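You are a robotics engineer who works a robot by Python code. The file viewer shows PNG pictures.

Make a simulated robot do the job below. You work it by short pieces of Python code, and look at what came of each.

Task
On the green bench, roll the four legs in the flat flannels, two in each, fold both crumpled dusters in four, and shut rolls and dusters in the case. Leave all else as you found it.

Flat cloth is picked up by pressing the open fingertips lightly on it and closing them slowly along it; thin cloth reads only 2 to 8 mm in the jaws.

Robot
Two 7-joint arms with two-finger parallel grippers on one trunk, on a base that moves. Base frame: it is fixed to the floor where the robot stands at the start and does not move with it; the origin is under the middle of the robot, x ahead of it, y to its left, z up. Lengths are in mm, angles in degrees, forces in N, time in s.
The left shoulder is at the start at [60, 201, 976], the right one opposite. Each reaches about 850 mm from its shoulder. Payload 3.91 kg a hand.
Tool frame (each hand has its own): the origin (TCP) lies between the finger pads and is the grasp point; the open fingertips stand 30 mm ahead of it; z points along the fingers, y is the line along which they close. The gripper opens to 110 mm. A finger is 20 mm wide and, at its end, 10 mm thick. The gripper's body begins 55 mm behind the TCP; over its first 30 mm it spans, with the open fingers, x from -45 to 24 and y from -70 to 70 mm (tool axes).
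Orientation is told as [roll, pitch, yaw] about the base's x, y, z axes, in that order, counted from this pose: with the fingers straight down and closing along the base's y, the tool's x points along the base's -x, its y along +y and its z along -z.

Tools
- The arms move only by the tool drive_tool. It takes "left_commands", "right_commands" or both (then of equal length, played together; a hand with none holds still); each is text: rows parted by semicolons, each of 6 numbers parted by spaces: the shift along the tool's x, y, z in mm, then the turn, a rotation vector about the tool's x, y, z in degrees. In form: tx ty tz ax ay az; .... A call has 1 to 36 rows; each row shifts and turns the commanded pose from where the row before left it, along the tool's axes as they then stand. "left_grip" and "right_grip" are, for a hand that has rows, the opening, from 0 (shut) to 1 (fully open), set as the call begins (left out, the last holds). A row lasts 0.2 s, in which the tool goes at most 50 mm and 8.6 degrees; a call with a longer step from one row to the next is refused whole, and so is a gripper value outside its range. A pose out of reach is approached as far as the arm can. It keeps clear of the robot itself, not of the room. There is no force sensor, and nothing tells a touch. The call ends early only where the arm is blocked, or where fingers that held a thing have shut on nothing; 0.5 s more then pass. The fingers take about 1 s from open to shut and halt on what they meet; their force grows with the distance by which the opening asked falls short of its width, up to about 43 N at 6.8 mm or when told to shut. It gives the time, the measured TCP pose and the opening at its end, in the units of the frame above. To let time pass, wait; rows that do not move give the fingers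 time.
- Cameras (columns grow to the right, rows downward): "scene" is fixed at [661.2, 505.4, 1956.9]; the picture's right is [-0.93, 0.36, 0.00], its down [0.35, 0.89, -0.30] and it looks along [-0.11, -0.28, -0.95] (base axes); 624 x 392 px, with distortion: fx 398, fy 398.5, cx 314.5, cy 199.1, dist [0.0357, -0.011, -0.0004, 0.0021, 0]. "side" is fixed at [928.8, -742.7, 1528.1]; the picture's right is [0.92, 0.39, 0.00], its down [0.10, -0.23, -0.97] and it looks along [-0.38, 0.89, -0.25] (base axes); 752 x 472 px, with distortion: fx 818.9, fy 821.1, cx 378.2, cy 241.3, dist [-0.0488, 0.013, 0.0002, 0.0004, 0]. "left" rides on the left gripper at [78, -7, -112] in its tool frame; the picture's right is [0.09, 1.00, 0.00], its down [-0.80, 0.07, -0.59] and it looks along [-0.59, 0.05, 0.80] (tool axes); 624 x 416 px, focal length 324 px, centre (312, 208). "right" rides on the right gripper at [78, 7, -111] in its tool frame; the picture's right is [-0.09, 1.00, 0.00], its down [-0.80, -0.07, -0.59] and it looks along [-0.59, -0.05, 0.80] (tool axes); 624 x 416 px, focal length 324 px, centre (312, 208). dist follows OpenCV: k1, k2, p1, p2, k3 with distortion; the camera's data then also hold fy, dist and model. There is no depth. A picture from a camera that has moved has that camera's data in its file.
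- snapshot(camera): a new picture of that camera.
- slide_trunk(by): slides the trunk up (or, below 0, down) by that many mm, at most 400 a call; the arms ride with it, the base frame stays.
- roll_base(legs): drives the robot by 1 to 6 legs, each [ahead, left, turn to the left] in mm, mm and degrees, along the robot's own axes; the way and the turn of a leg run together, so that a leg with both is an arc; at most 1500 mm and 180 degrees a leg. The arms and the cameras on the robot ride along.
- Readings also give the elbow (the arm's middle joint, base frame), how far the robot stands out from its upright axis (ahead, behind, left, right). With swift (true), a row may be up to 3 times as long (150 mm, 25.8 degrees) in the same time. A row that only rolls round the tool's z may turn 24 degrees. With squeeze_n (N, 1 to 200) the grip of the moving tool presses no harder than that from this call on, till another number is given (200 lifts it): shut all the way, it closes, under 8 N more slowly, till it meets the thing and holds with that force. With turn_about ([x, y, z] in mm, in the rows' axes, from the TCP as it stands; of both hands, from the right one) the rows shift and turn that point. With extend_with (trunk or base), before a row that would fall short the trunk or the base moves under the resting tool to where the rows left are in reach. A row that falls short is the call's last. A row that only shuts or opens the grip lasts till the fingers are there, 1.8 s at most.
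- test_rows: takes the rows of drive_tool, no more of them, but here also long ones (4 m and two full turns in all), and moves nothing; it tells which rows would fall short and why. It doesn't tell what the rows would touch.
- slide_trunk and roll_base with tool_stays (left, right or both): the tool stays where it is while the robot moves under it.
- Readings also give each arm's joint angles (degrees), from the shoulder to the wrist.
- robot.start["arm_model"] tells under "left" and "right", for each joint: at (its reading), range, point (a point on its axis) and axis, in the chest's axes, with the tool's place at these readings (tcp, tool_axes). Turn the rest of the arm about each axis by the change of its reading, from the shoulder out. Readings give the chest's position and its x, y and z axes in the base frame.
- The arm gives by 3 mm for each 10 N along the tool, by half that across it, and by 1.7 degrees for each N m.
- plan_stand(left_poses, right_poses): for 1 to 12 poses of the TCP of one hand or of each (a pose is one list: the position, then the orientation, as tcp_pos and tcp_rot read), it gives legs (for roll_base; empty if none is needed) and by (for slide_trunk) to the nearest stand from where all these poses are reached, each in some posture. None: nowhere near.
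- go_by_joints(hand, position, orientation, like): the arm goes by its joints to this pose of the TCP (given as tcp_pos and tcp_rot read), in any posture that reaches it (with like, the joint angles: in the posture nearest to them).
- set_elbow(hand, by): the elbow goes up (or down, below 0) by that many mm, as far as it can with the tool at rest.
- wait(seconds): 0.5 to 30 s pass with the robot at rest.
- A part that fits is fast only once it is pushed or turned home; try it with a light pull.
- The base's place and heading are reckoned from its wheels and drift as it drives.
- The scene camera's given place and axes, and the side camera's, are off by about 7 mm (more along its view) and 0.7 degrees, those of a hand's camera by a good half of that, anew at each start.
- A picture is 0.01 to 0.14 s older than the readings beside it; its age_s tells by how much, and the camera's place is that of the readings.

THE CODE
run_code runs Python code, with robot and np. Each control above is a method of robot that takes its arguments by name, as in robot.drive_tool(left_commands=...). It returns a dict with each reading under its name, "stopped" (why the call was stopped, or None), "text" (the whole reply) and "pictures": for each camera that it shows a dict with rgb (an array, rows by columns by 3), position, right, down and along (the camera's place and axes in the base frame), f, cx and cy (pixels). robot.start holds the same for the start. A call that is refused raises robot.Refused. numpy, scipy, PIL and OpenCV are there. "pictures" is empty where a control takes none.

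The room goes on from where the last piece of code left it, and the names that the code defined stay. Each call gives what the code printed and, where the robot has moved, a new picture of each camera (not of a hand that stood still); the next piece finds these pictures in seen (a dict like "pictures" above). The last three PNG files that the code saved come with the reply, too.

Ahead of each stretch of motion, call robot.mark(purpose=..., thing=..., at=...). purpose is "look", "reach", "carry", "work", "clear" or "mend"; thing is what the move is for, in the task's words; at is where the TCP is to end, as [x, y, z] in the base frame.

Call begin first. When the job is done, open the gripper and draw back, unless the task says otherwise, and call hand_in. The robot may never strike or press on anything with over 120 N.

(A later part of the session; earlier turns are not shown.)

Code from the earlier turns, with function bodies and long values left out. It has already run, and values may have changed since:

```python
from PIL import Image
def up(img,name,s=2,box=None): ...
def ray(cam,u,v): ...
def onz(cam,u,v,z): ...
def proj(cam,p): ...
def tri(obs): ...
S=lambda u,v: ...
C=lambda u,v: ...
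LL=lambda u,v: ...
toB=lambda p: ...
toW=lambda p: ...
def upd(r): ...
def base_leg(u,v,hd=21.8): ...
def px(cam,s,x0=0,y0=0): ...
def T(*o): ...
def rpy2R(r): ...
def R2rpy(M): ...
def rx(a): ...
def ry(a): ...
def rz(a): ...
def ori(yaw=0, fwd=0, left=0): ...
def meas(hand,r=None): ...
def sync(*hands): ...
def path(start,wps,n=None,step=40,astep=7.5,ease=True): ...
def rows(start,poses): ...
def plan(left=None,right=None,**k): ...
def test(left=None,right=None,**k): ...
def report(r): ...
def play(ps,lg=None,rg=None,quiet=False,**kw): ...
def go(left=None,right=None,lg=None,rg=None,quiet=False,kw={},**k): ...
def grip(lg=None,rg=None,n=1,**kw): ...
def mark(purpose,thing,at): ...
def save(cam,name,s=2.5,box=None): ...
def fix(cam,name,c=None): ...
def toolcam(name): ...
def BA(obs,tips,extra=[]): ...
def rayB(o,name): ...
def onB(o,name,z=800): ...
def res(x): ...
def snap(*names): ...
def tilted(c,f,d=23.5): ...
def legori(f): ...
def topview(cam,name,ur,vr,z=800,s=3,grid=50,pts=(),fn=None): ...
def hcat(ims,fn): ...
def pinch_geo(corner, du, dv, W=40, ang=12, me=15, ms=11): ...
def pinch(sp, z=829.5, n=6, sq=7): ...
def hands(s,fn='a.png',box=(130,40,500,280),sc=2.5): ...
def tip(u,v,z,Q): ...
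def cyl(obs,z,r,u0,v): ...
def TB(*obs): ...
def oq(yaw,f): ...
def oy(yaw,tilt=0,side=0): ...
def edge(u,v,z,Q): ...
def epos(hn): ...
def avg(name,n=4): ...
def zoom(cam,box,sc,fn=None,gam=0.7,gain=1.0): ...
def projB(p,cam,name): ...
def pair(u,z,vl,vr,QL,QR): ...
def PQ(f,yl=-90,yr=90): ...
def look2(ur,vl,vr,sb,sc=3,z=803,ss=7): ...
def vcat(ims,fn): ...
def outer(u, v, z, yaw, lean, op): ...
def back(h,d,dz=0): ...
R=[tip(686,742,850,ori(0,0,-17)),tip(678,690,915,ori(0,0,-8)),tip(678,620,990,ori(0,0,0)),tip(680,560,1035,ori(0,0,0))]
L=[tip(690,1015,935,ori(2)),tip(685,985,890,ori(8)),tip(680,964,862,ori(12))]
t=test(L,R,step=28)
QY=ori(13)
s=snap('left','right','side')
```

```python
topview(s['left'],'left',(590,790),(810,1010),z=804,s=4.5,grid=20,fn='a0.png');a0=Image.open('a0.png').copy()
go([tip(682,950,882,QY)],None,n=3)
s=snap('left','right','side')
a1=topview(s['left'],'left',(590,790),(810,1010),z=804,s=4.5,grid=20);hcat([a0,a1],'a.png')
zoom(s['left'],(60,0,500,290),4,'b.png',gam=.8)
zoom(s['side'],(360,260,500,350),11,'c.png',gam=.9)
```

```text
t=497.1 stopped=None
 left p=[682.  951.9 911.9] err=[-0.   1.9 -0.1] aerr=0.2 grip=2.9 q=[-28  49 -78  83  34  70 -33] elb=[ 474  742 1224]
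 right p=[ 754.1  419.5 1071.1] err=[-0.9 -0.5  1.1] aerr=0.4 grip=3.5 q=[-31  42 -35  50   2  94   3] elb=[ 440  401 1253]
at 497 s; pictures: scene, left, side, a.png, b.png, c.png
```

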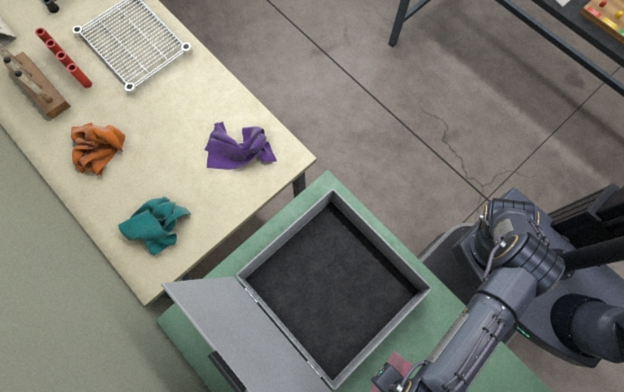

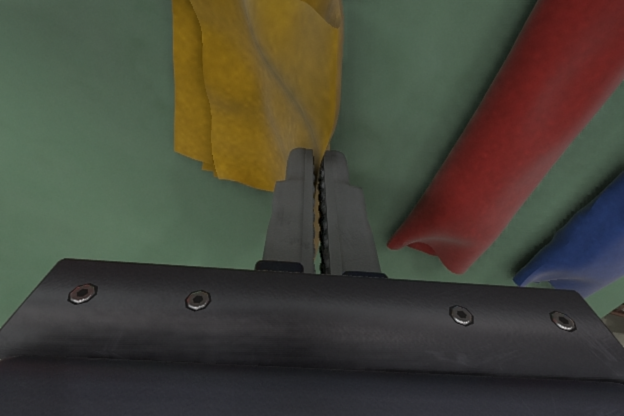

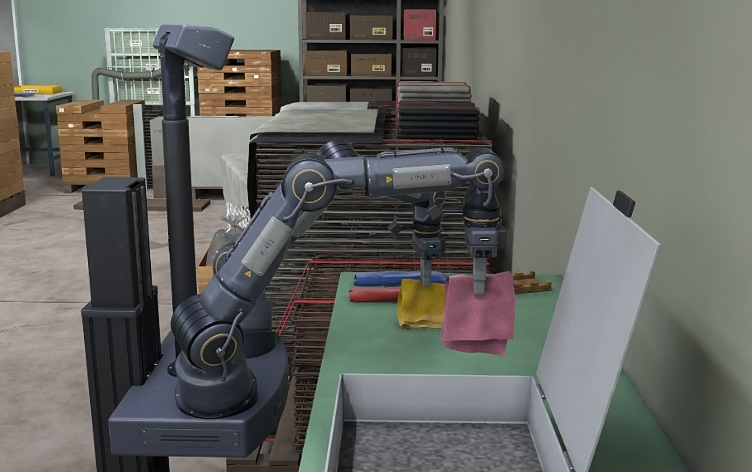

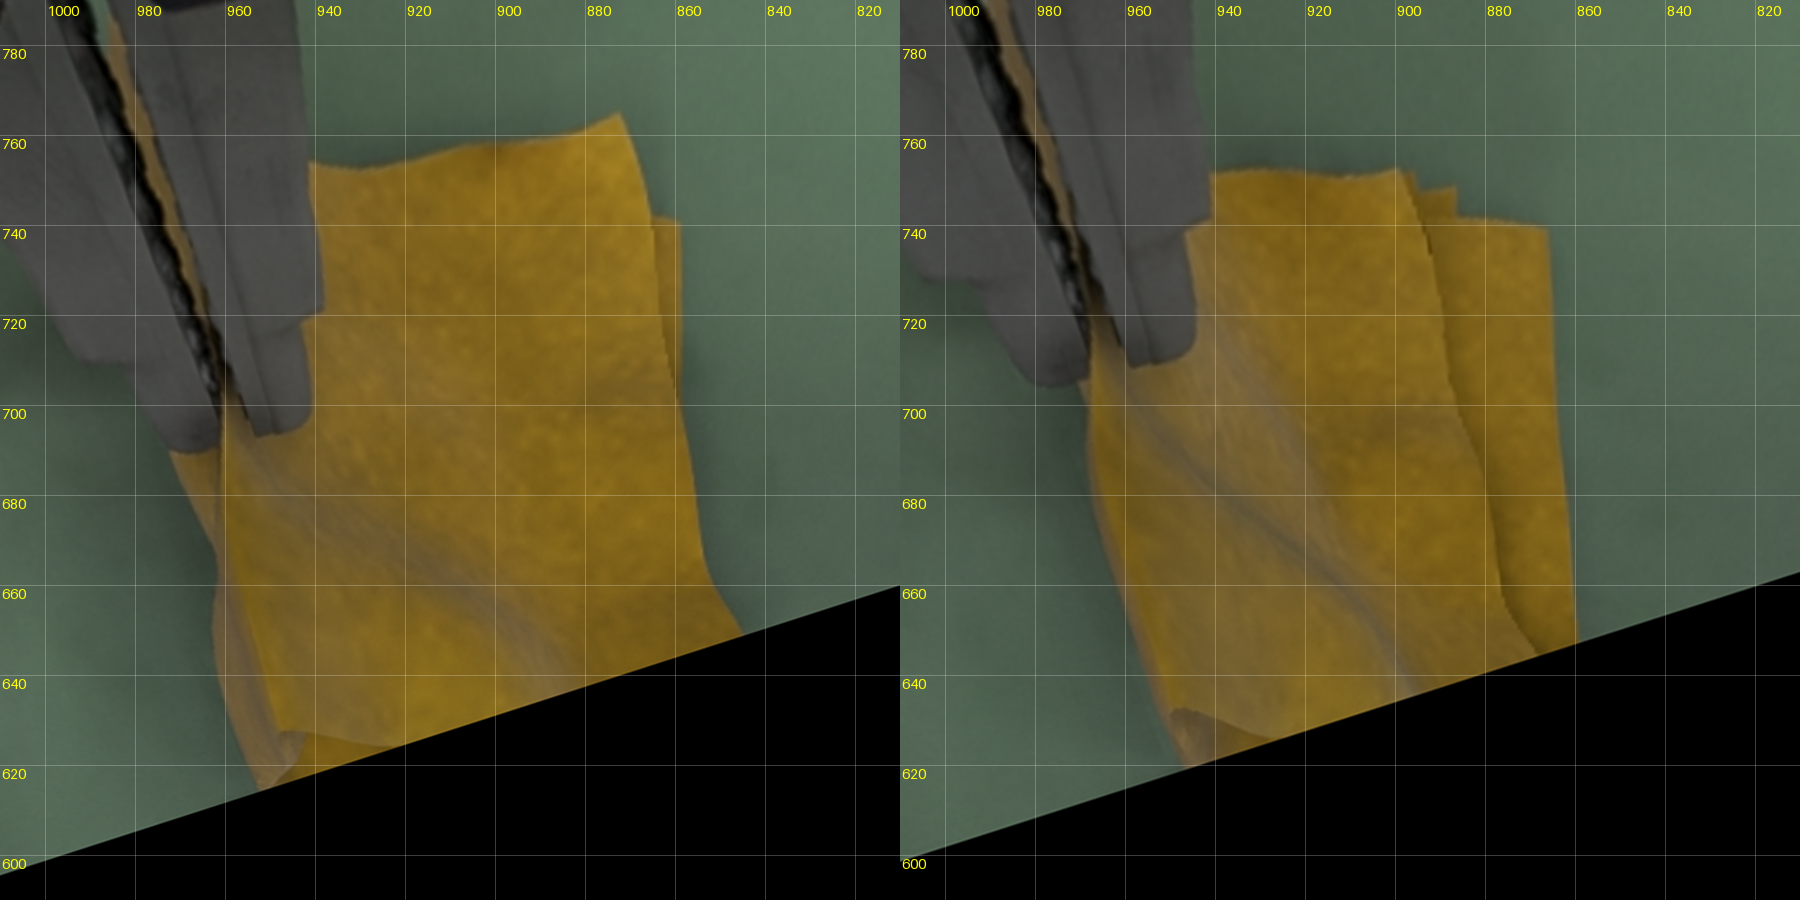

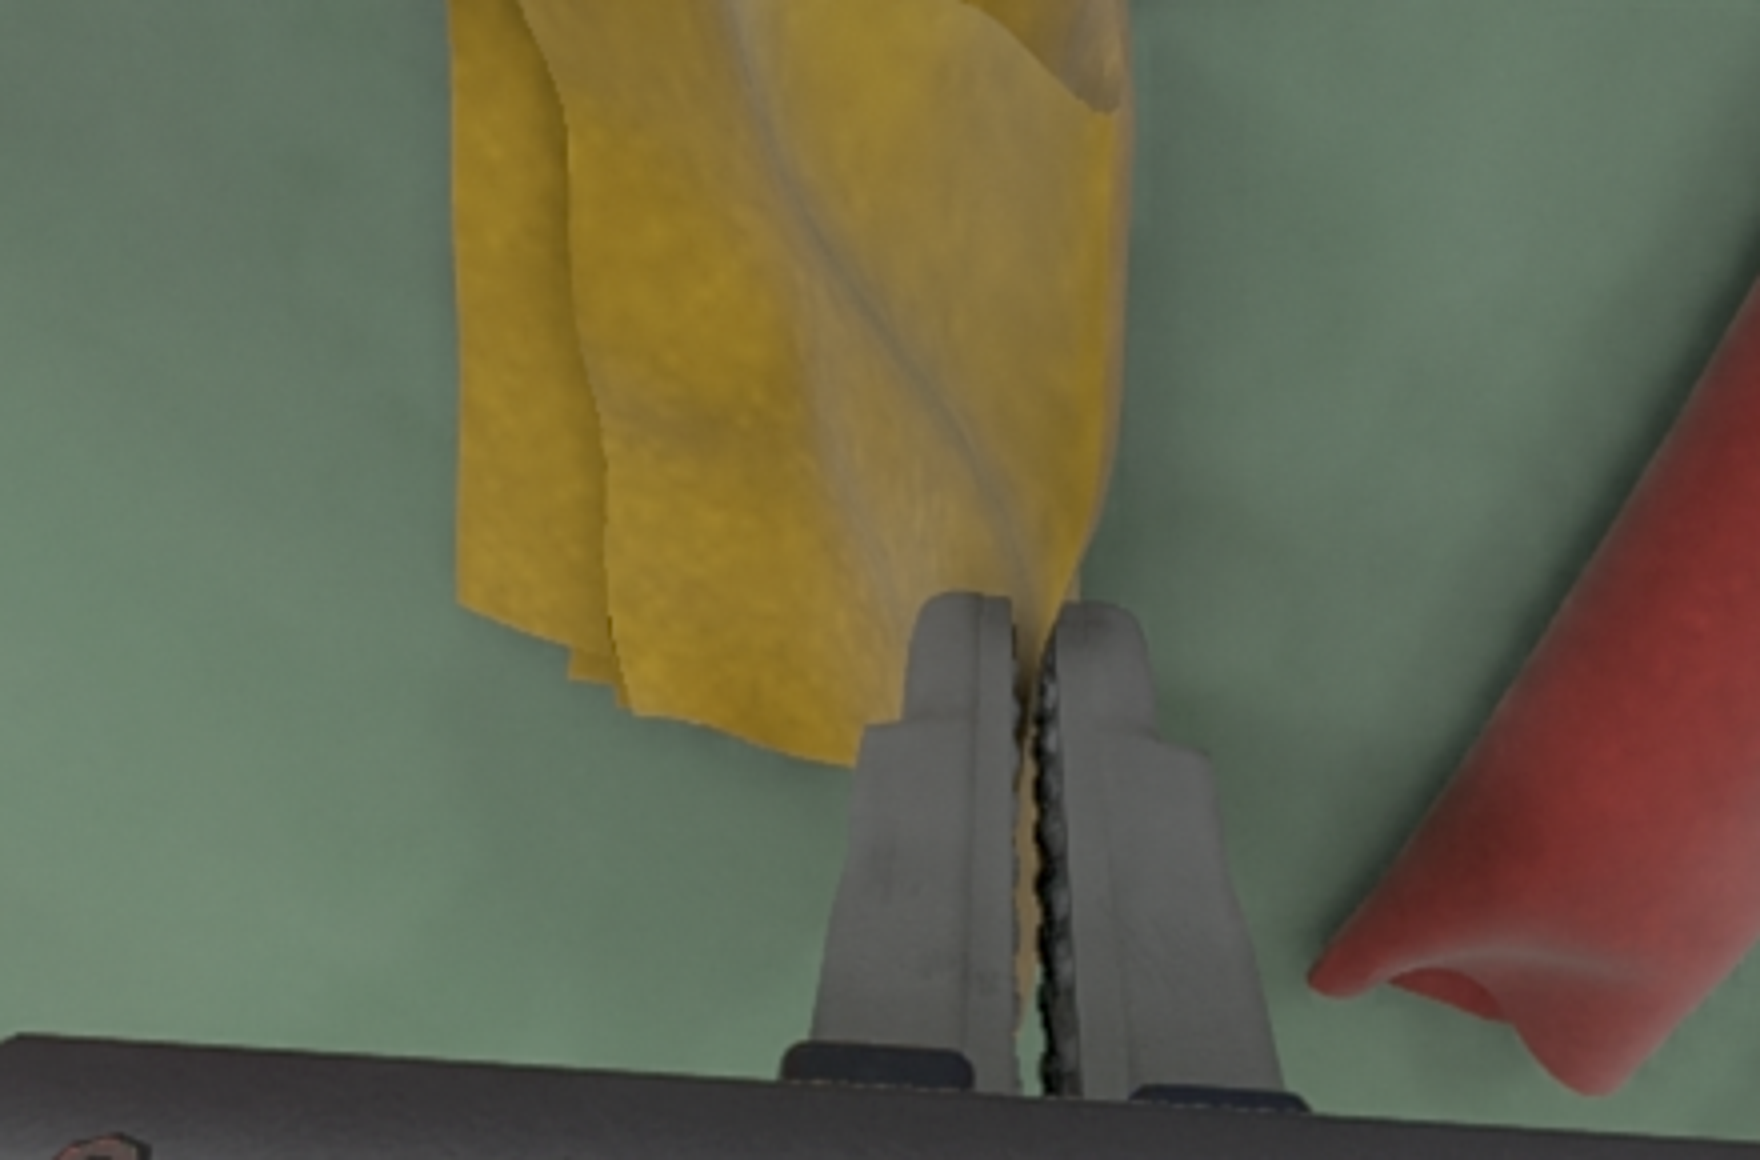

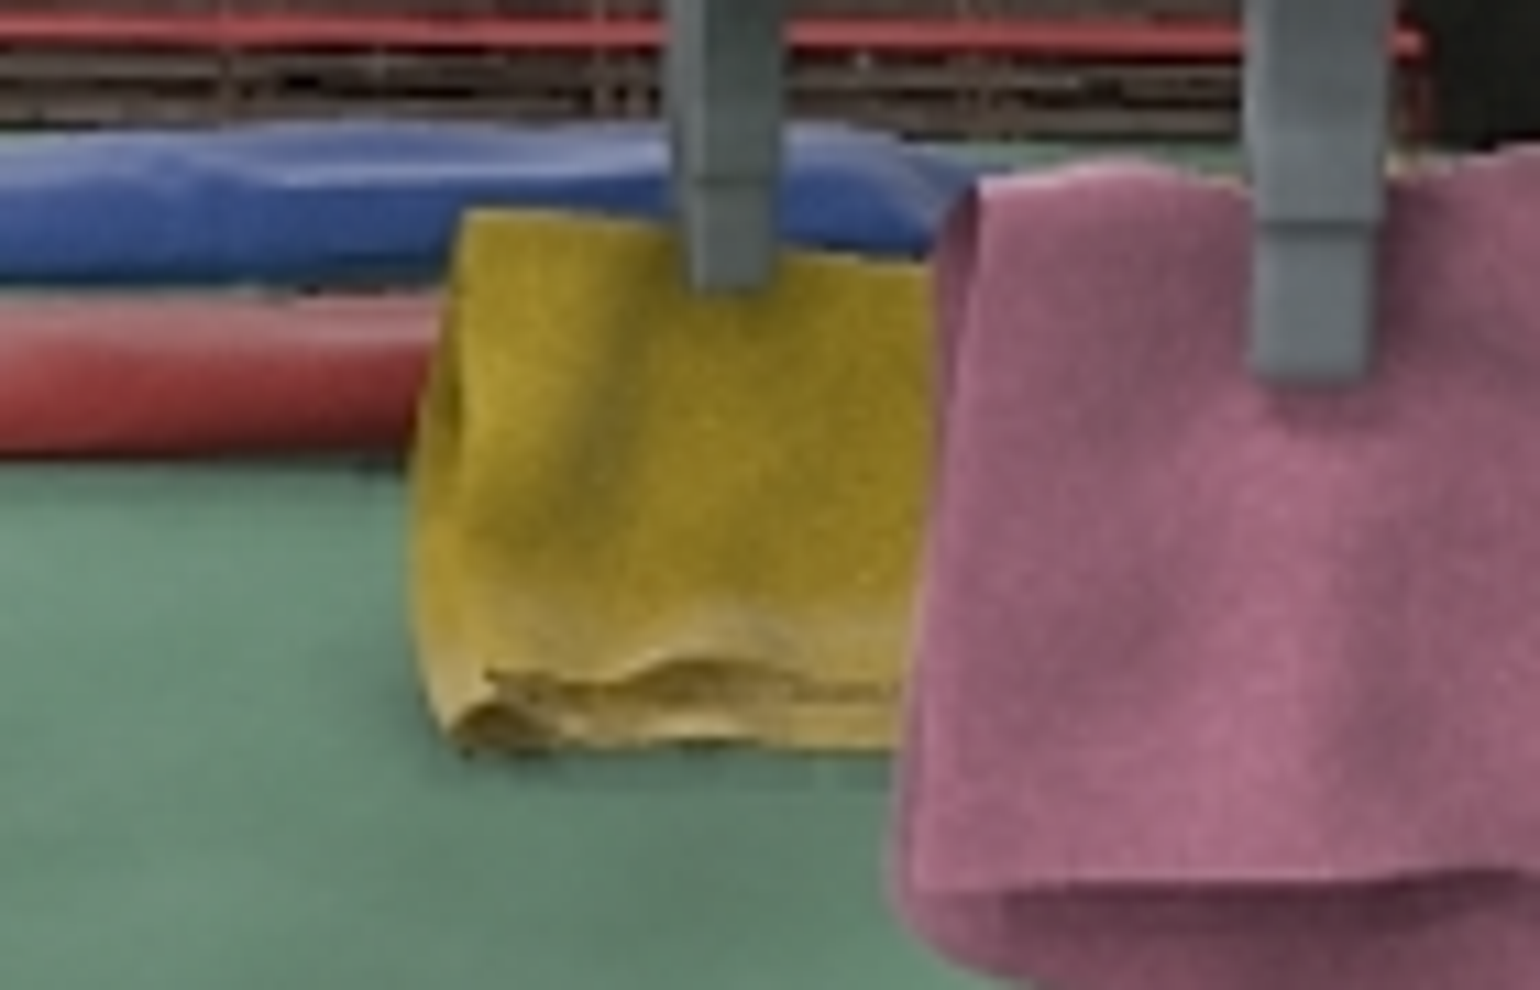

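```python
go([tip(678,938,940,ori(10)),tip(640,860,1045,ori(6))],None,step=26)
s=snap('left','right','side');sc=avg('scene',4)
zoom(s['side'],(310,170,690,472),4,'c.png',gam=.9)
zoom(s['right'],(0,0,330,300),4,'b.png',gam=.9)
zoom(sc,(150,170,450,392),6,'a.png',gam=.9)
```

```text
t=499.5 stopped=None
 left p=[ 639.6  861.  1074.8] err=[-0.4  1.  -0.2] aerr=0.2 grip=2.9 q=[-56  40 -93  79  23  90 -24] elb=[ 368  702 1282]
 right p=[ 754.2  419.3 1071. ] err=[-0.8 -0.7  1. ] aerr=0.4 grip=3.5 q=[-31  42 -35  50   2  94   3] elb=[ 440  401 1253]
at 501 s; pictures: scene, left, side, c.png, b.png, a.png
```

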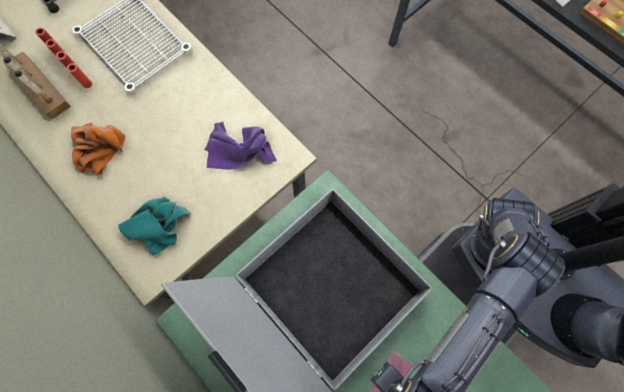

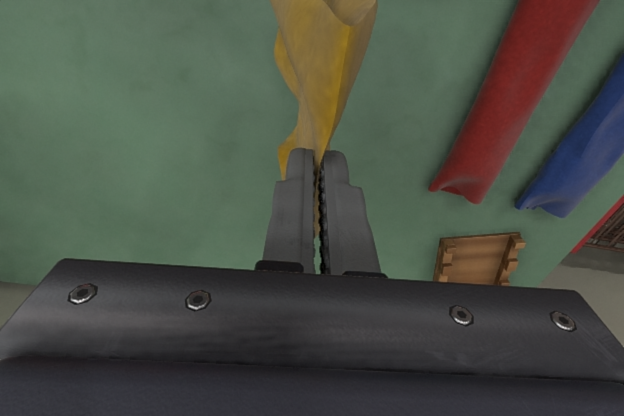

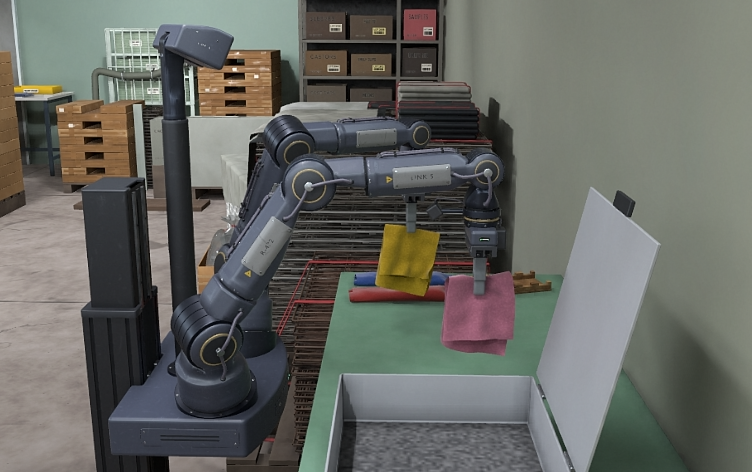

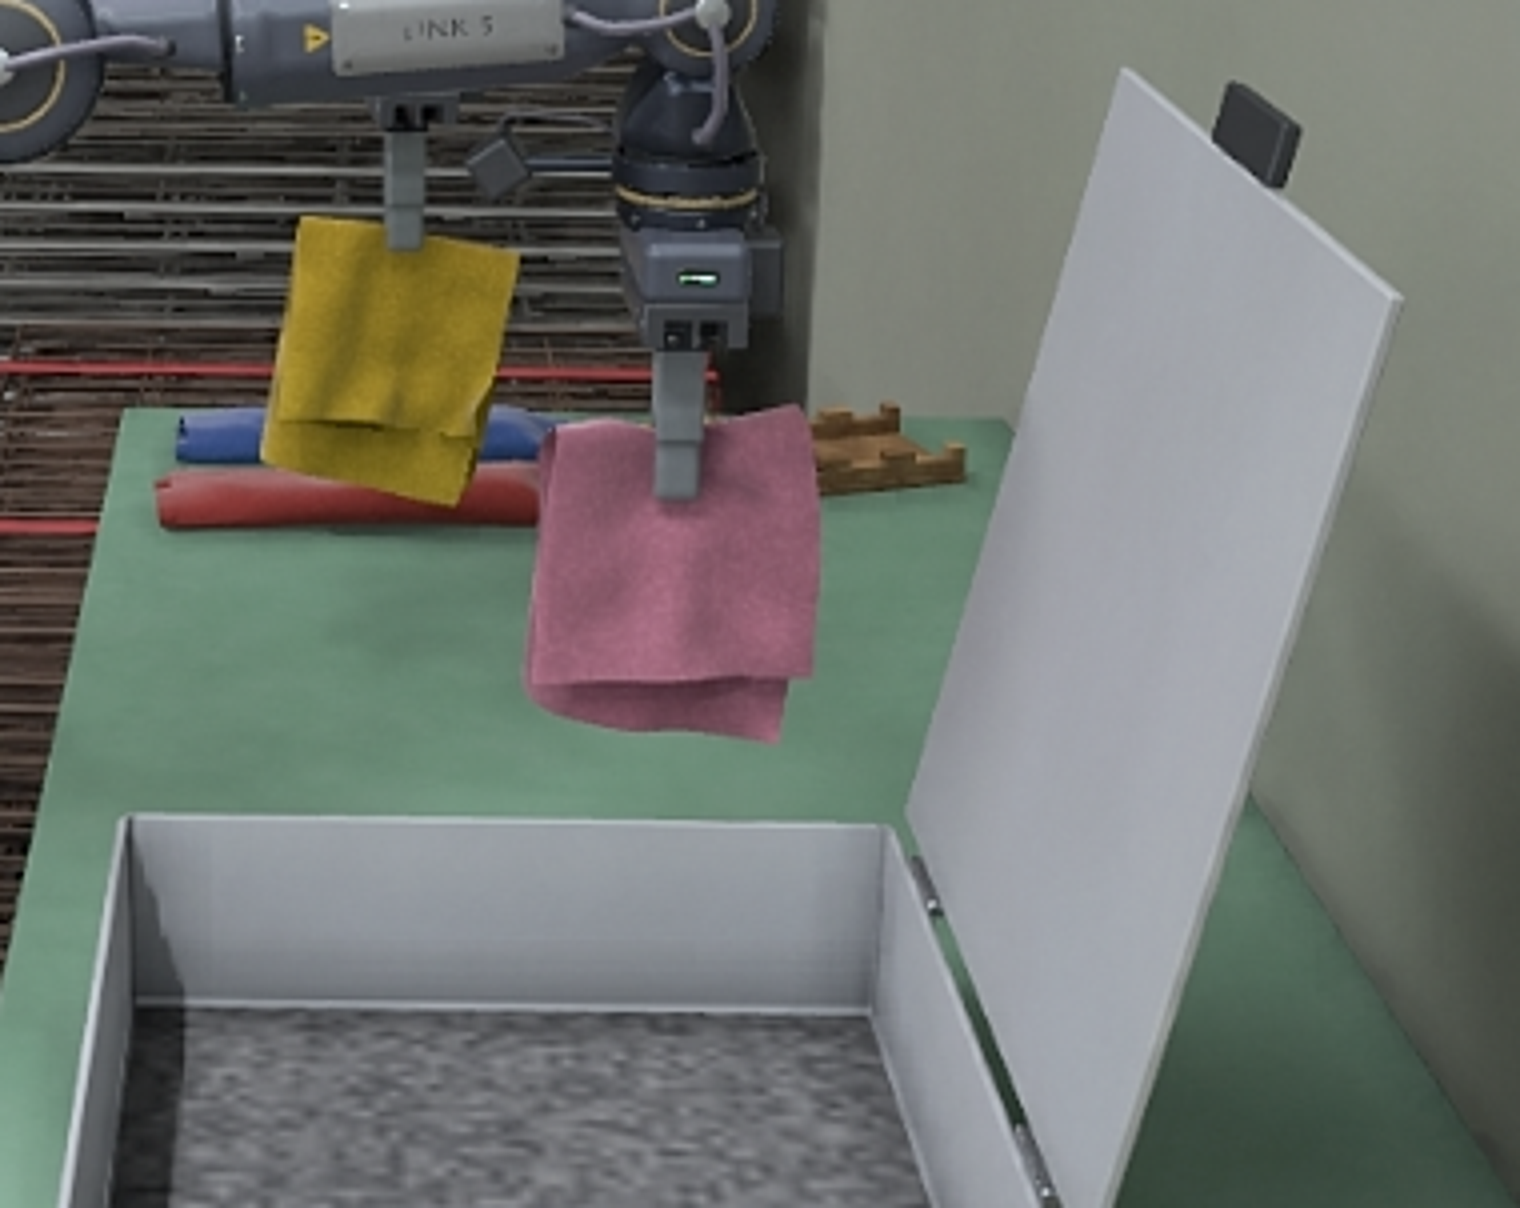

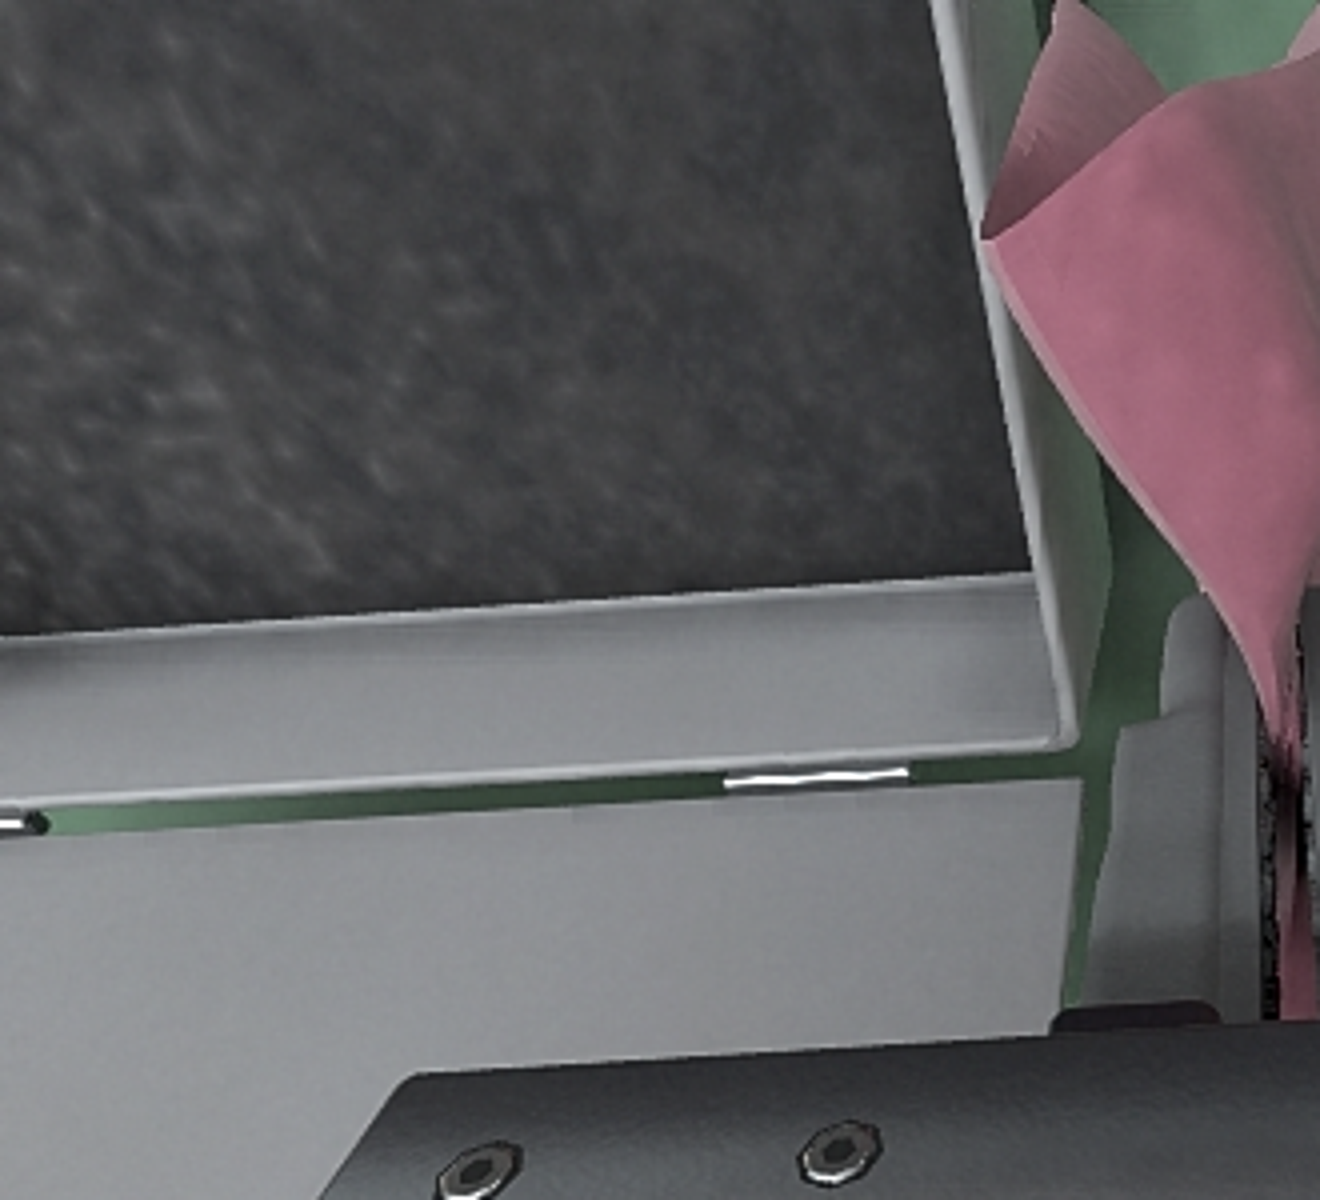

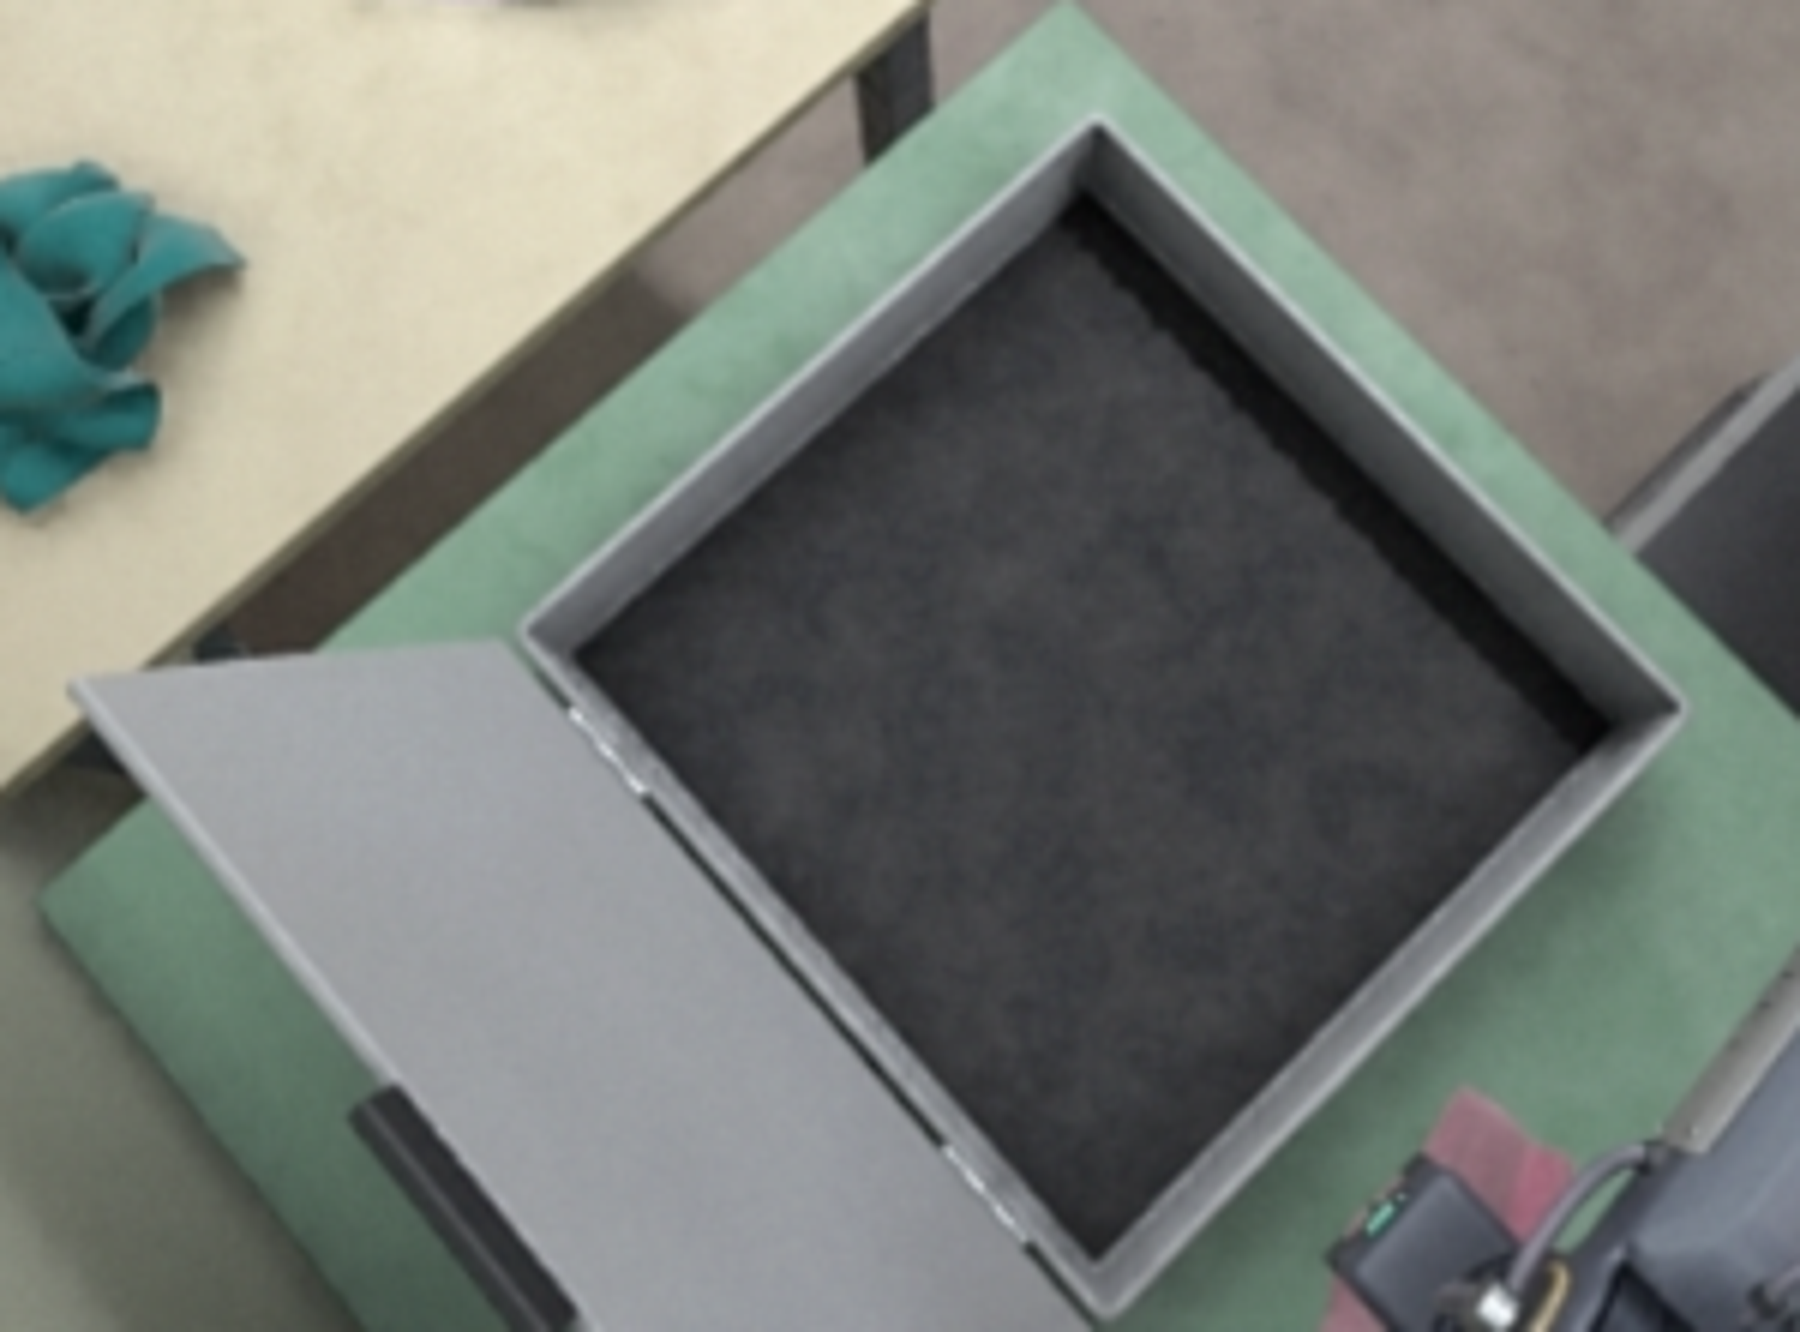

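```python
PS=px(s['side'],4,310,170);PR=px(s['right'],4,0,0);PC=px(sc,6,150,170)
print('far-left rim',TB(('side',PS(892,826)),('right',PR(1076,744))),TB(('side',PS(892,826)),('scene',PC(1106,1322))),TB(('scene',PC(1106,1322)),('right',PR(1076,744))))
print('near-left rim',TB(('side',PS(120,817)),('scene',PC(1686,710))))
print('far-left floor',TB(('side',PS(869,1016)),('scene',PC(1097,1260))))
print('near-left floor',TB(('side',PS(135,1006)),('scene',PC(1615,720))))
print('hinge2 +v end',TB(('side',PS(916,857)),('right',PR(908,772))),'-v end',TB(('side',PS(936,912)),('right',PR(724,783))))
print('lid lower left',TB(('side',PS(906,812)),('right',PR(1080,778))))
print('lid top right',TB(('side',PS(1395,296)),('scene',PC(80,685))))
print('tab right top',TB(('side',PS(1296,127)),('scene',PC(355,1112))),'tab right base',TB(('side',PS(1276,187)),('scene',PC(392,1088))))
for z in (900,):
    for p in [(1098,115),(1686,710),(1106,1322),(519,629)]: print(z,onB(PC(*p),'scene',z))
for z in (806,):
    for p in [(1085,190),(1615,720),(1097,1260),(575,657)]: print(z,onB(PC(*p),'scene',z))
print(onB(PR(1030,572),'right',806),onB(PR(0,636),'right',806), onB(PR(1110,580),'right',800))
print(onB(PR(1076,744),'right',900),onB(PR(0,812),'right',900),onB(PR(950,0),'right',900))
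```

```text
far-left rim (array([856. , 361.4, 896.6]), [0.8, 0.8]) (array([862.2, 362.5, 896.3]), [5.3, 5.3]) (array([866.7, 360.8, 881.3]), [3.2, 3.2])
near-left rim (array([508. , 361.5, 896.6]), [8.8, 8.8])
far-left floor (array([854.4, 354.2, 803.7]), [4.6, 4.6])
near-left floor (array([512.9, 353.7, 805. ]), [7.1, 7.1])
hinge2 +v end (array([858.7, 317.5, 901.2]), [1.2, 1.2]) -v end (array([859.2, 267.4, 898.7]), [0.6, 0.6])
lid lower left (array([862.2, 362.2, 903.2]), [0.8, 0.8])
lid top right (array([ 942.9,   -6.6, 1251. ]), [2.9, 2.9])
tab right top (array([ 951.2,  140.8, 1275.3]), [2.9, 2.9]) tab right base (array([ 945.2,  140.2, 1252.7]), [2.7, 2.7])
900 [514.2  -8.4 900. ]
900 [518.  360.2 900. ]
900 [867.2 361.2 900. ]
900 [864.  -10.8 900. ]
806 [521.1  -4.7 806. ]
806 [520.5 352.9 806. ]
806 [858.8 353.1 806. ]
806 [858.6  -3.3 806. ]
[847.8 338.  806. ] [843.6   0.7 806. ] [855.3 361.6 800. ]
[852.9 362.2 900. ] [851.6  72.1 900. ] [691.9 365.3 900. ]
at 501 s; pictures: none, as the robot has not moved
```

```python
mark('carry','pink duster',(755,77,1070))
leg=base_leg(185,240);print(leg)
r=upd(robot.roll_base(legs=[leg]));sync();report(r);print(r['robot x, y, heading'],toB([*r['robot x, y, heading'][:2],0]))
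s=snap('left','right','side')
a=topview(s['right'],'right',(640,900),(-60,240),z=899,s=3,grid=20)
b=topview(s['right'],'right',(640,900),(-60,240),z=805,s=3,grid=20);hcat([a,b],'a.png')
```

```text
[-0.5715973260340873, -342.7719129242591, -0.09999999999999787]
t=503.2 stopped=None
 left p=[ 639.6  530.8 1075. ] err=[0. 0. 0.] aerr=0.0 grip=2.9 q=[-56  40 -93  79  23  90 -24] elb=[ 368  372 1282]
 right p=[ 754.2   89.3 1071. ] err=[0. 0. 0.] aerr=0.0 grip=3.5 q=[-31  42 -35  50   2  94   3] elb=[ 441   71 1253]
[82.7, 298.7, 21.6] [187.7 246.6   0. ]
at 504 s; pictures: scene, right, left, side, a.png
```

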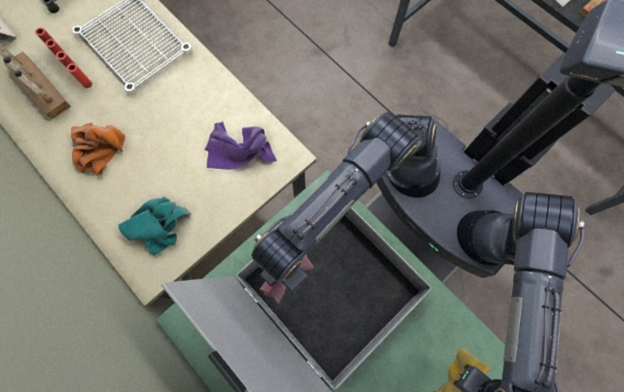

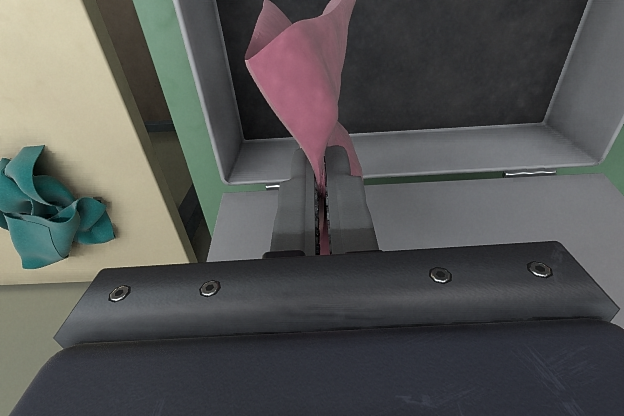

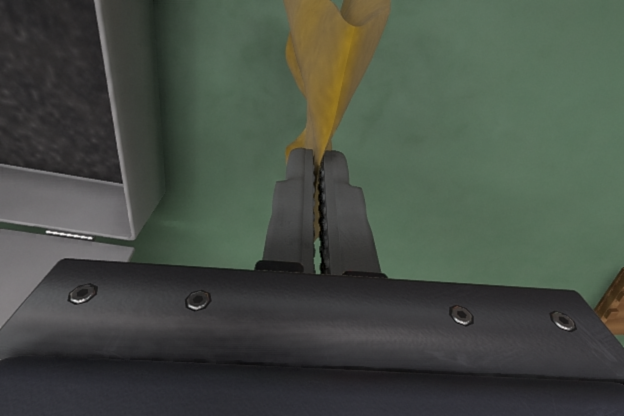

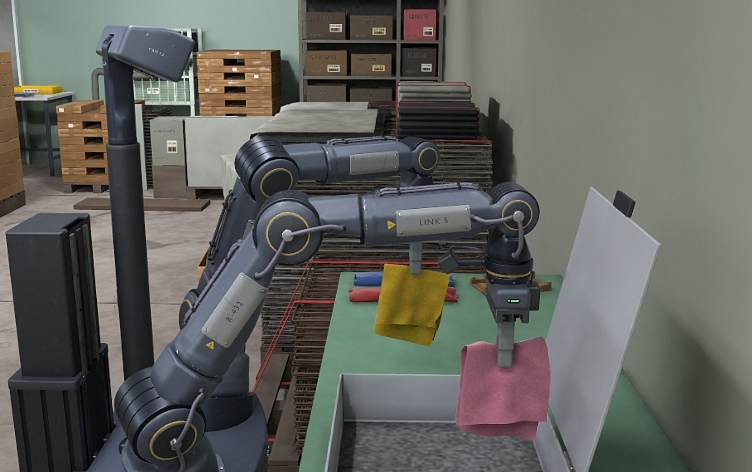

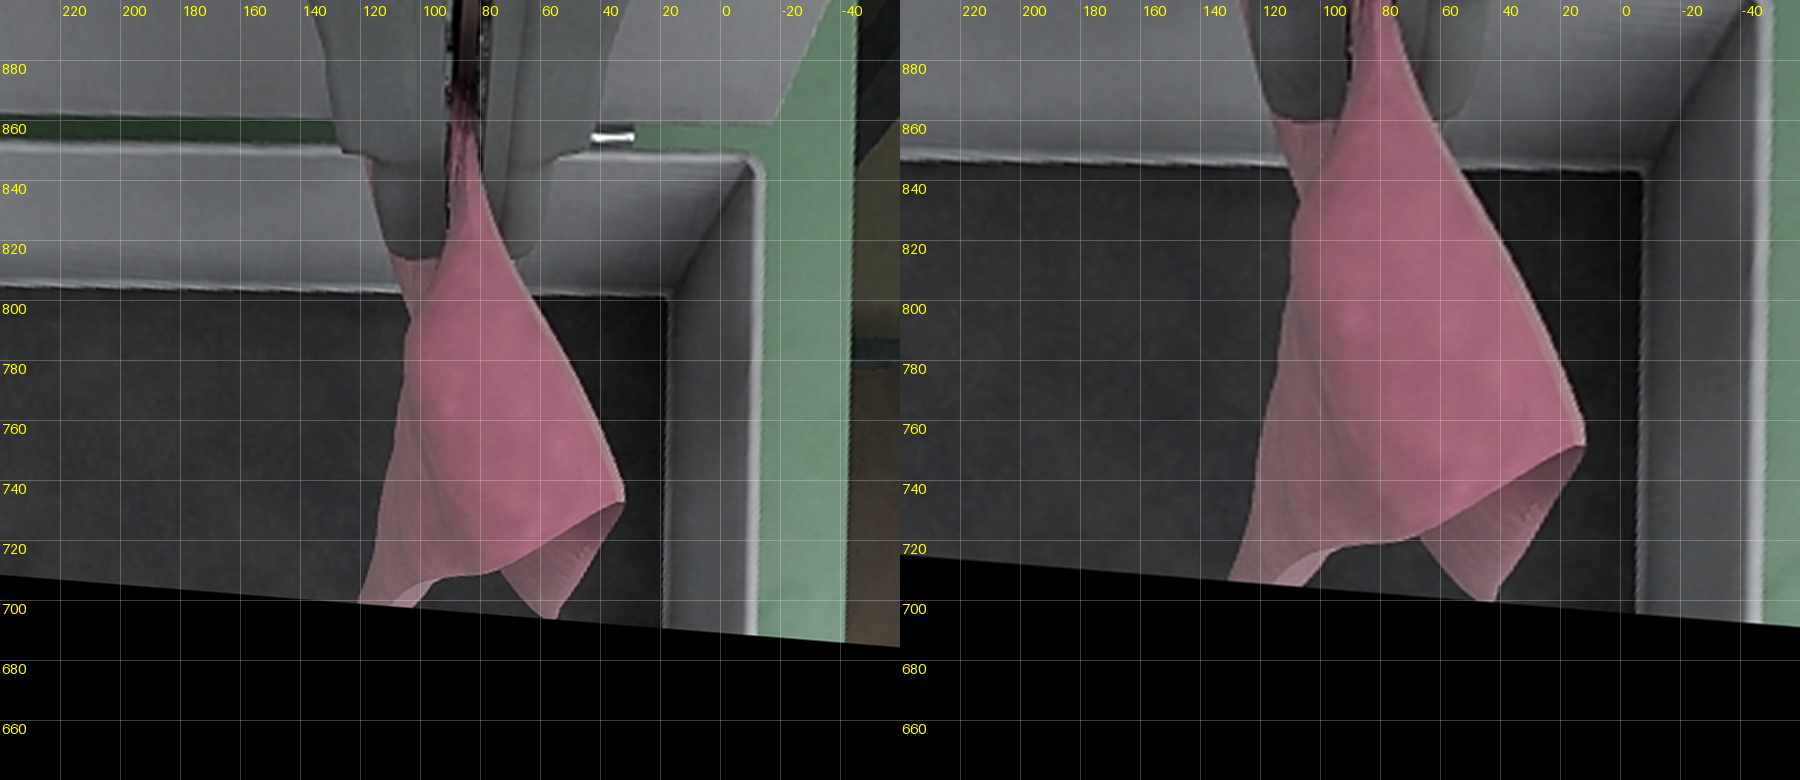

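```python
W=[(750,42,1008,0),(749,24,965,0),(749,16,928,0),(751,28,916,4),(755,60,902,10),(759,98,874,17),(762,127,840,23),(763,141,819,26)]
R=[tip(u,v,z,ori(0.5,0,-f)) for u,v,z,f in W]
t=test(None,R,step=22);print(t[:300])
mark('carry','pink duster',(763,154,846))
go(None,R,step=22)
s=snap('left','right','side');sc=avg('scene',3)
topview(s['right'],'right',(640,880),(-30,240),z=810,s=5,grid=20,fn='a.png')
zoom(sc,(220,180,440,392),6,'b.png',gam=.8)
```

```text
every row is in reach
t=509.8 stopped=None
 left p=[ 639.5  531.5 1074.8] err=[-0.1  0.7 -0.2] aerr=0.1 grip=2.9 q=[-56  40 -93  79  23  90 -24] elb=[ 368  372 1282]
 right p=[762.7 154.6 846.1] err=[-0.3  0.5  0.1] aerr=0.2 grip=3.5 q=[-41  67 -40  64  -8  71  21] elb=[ 485  194 1169]
at 510 s; pictures: scene, right, side, a.png, b.png
```

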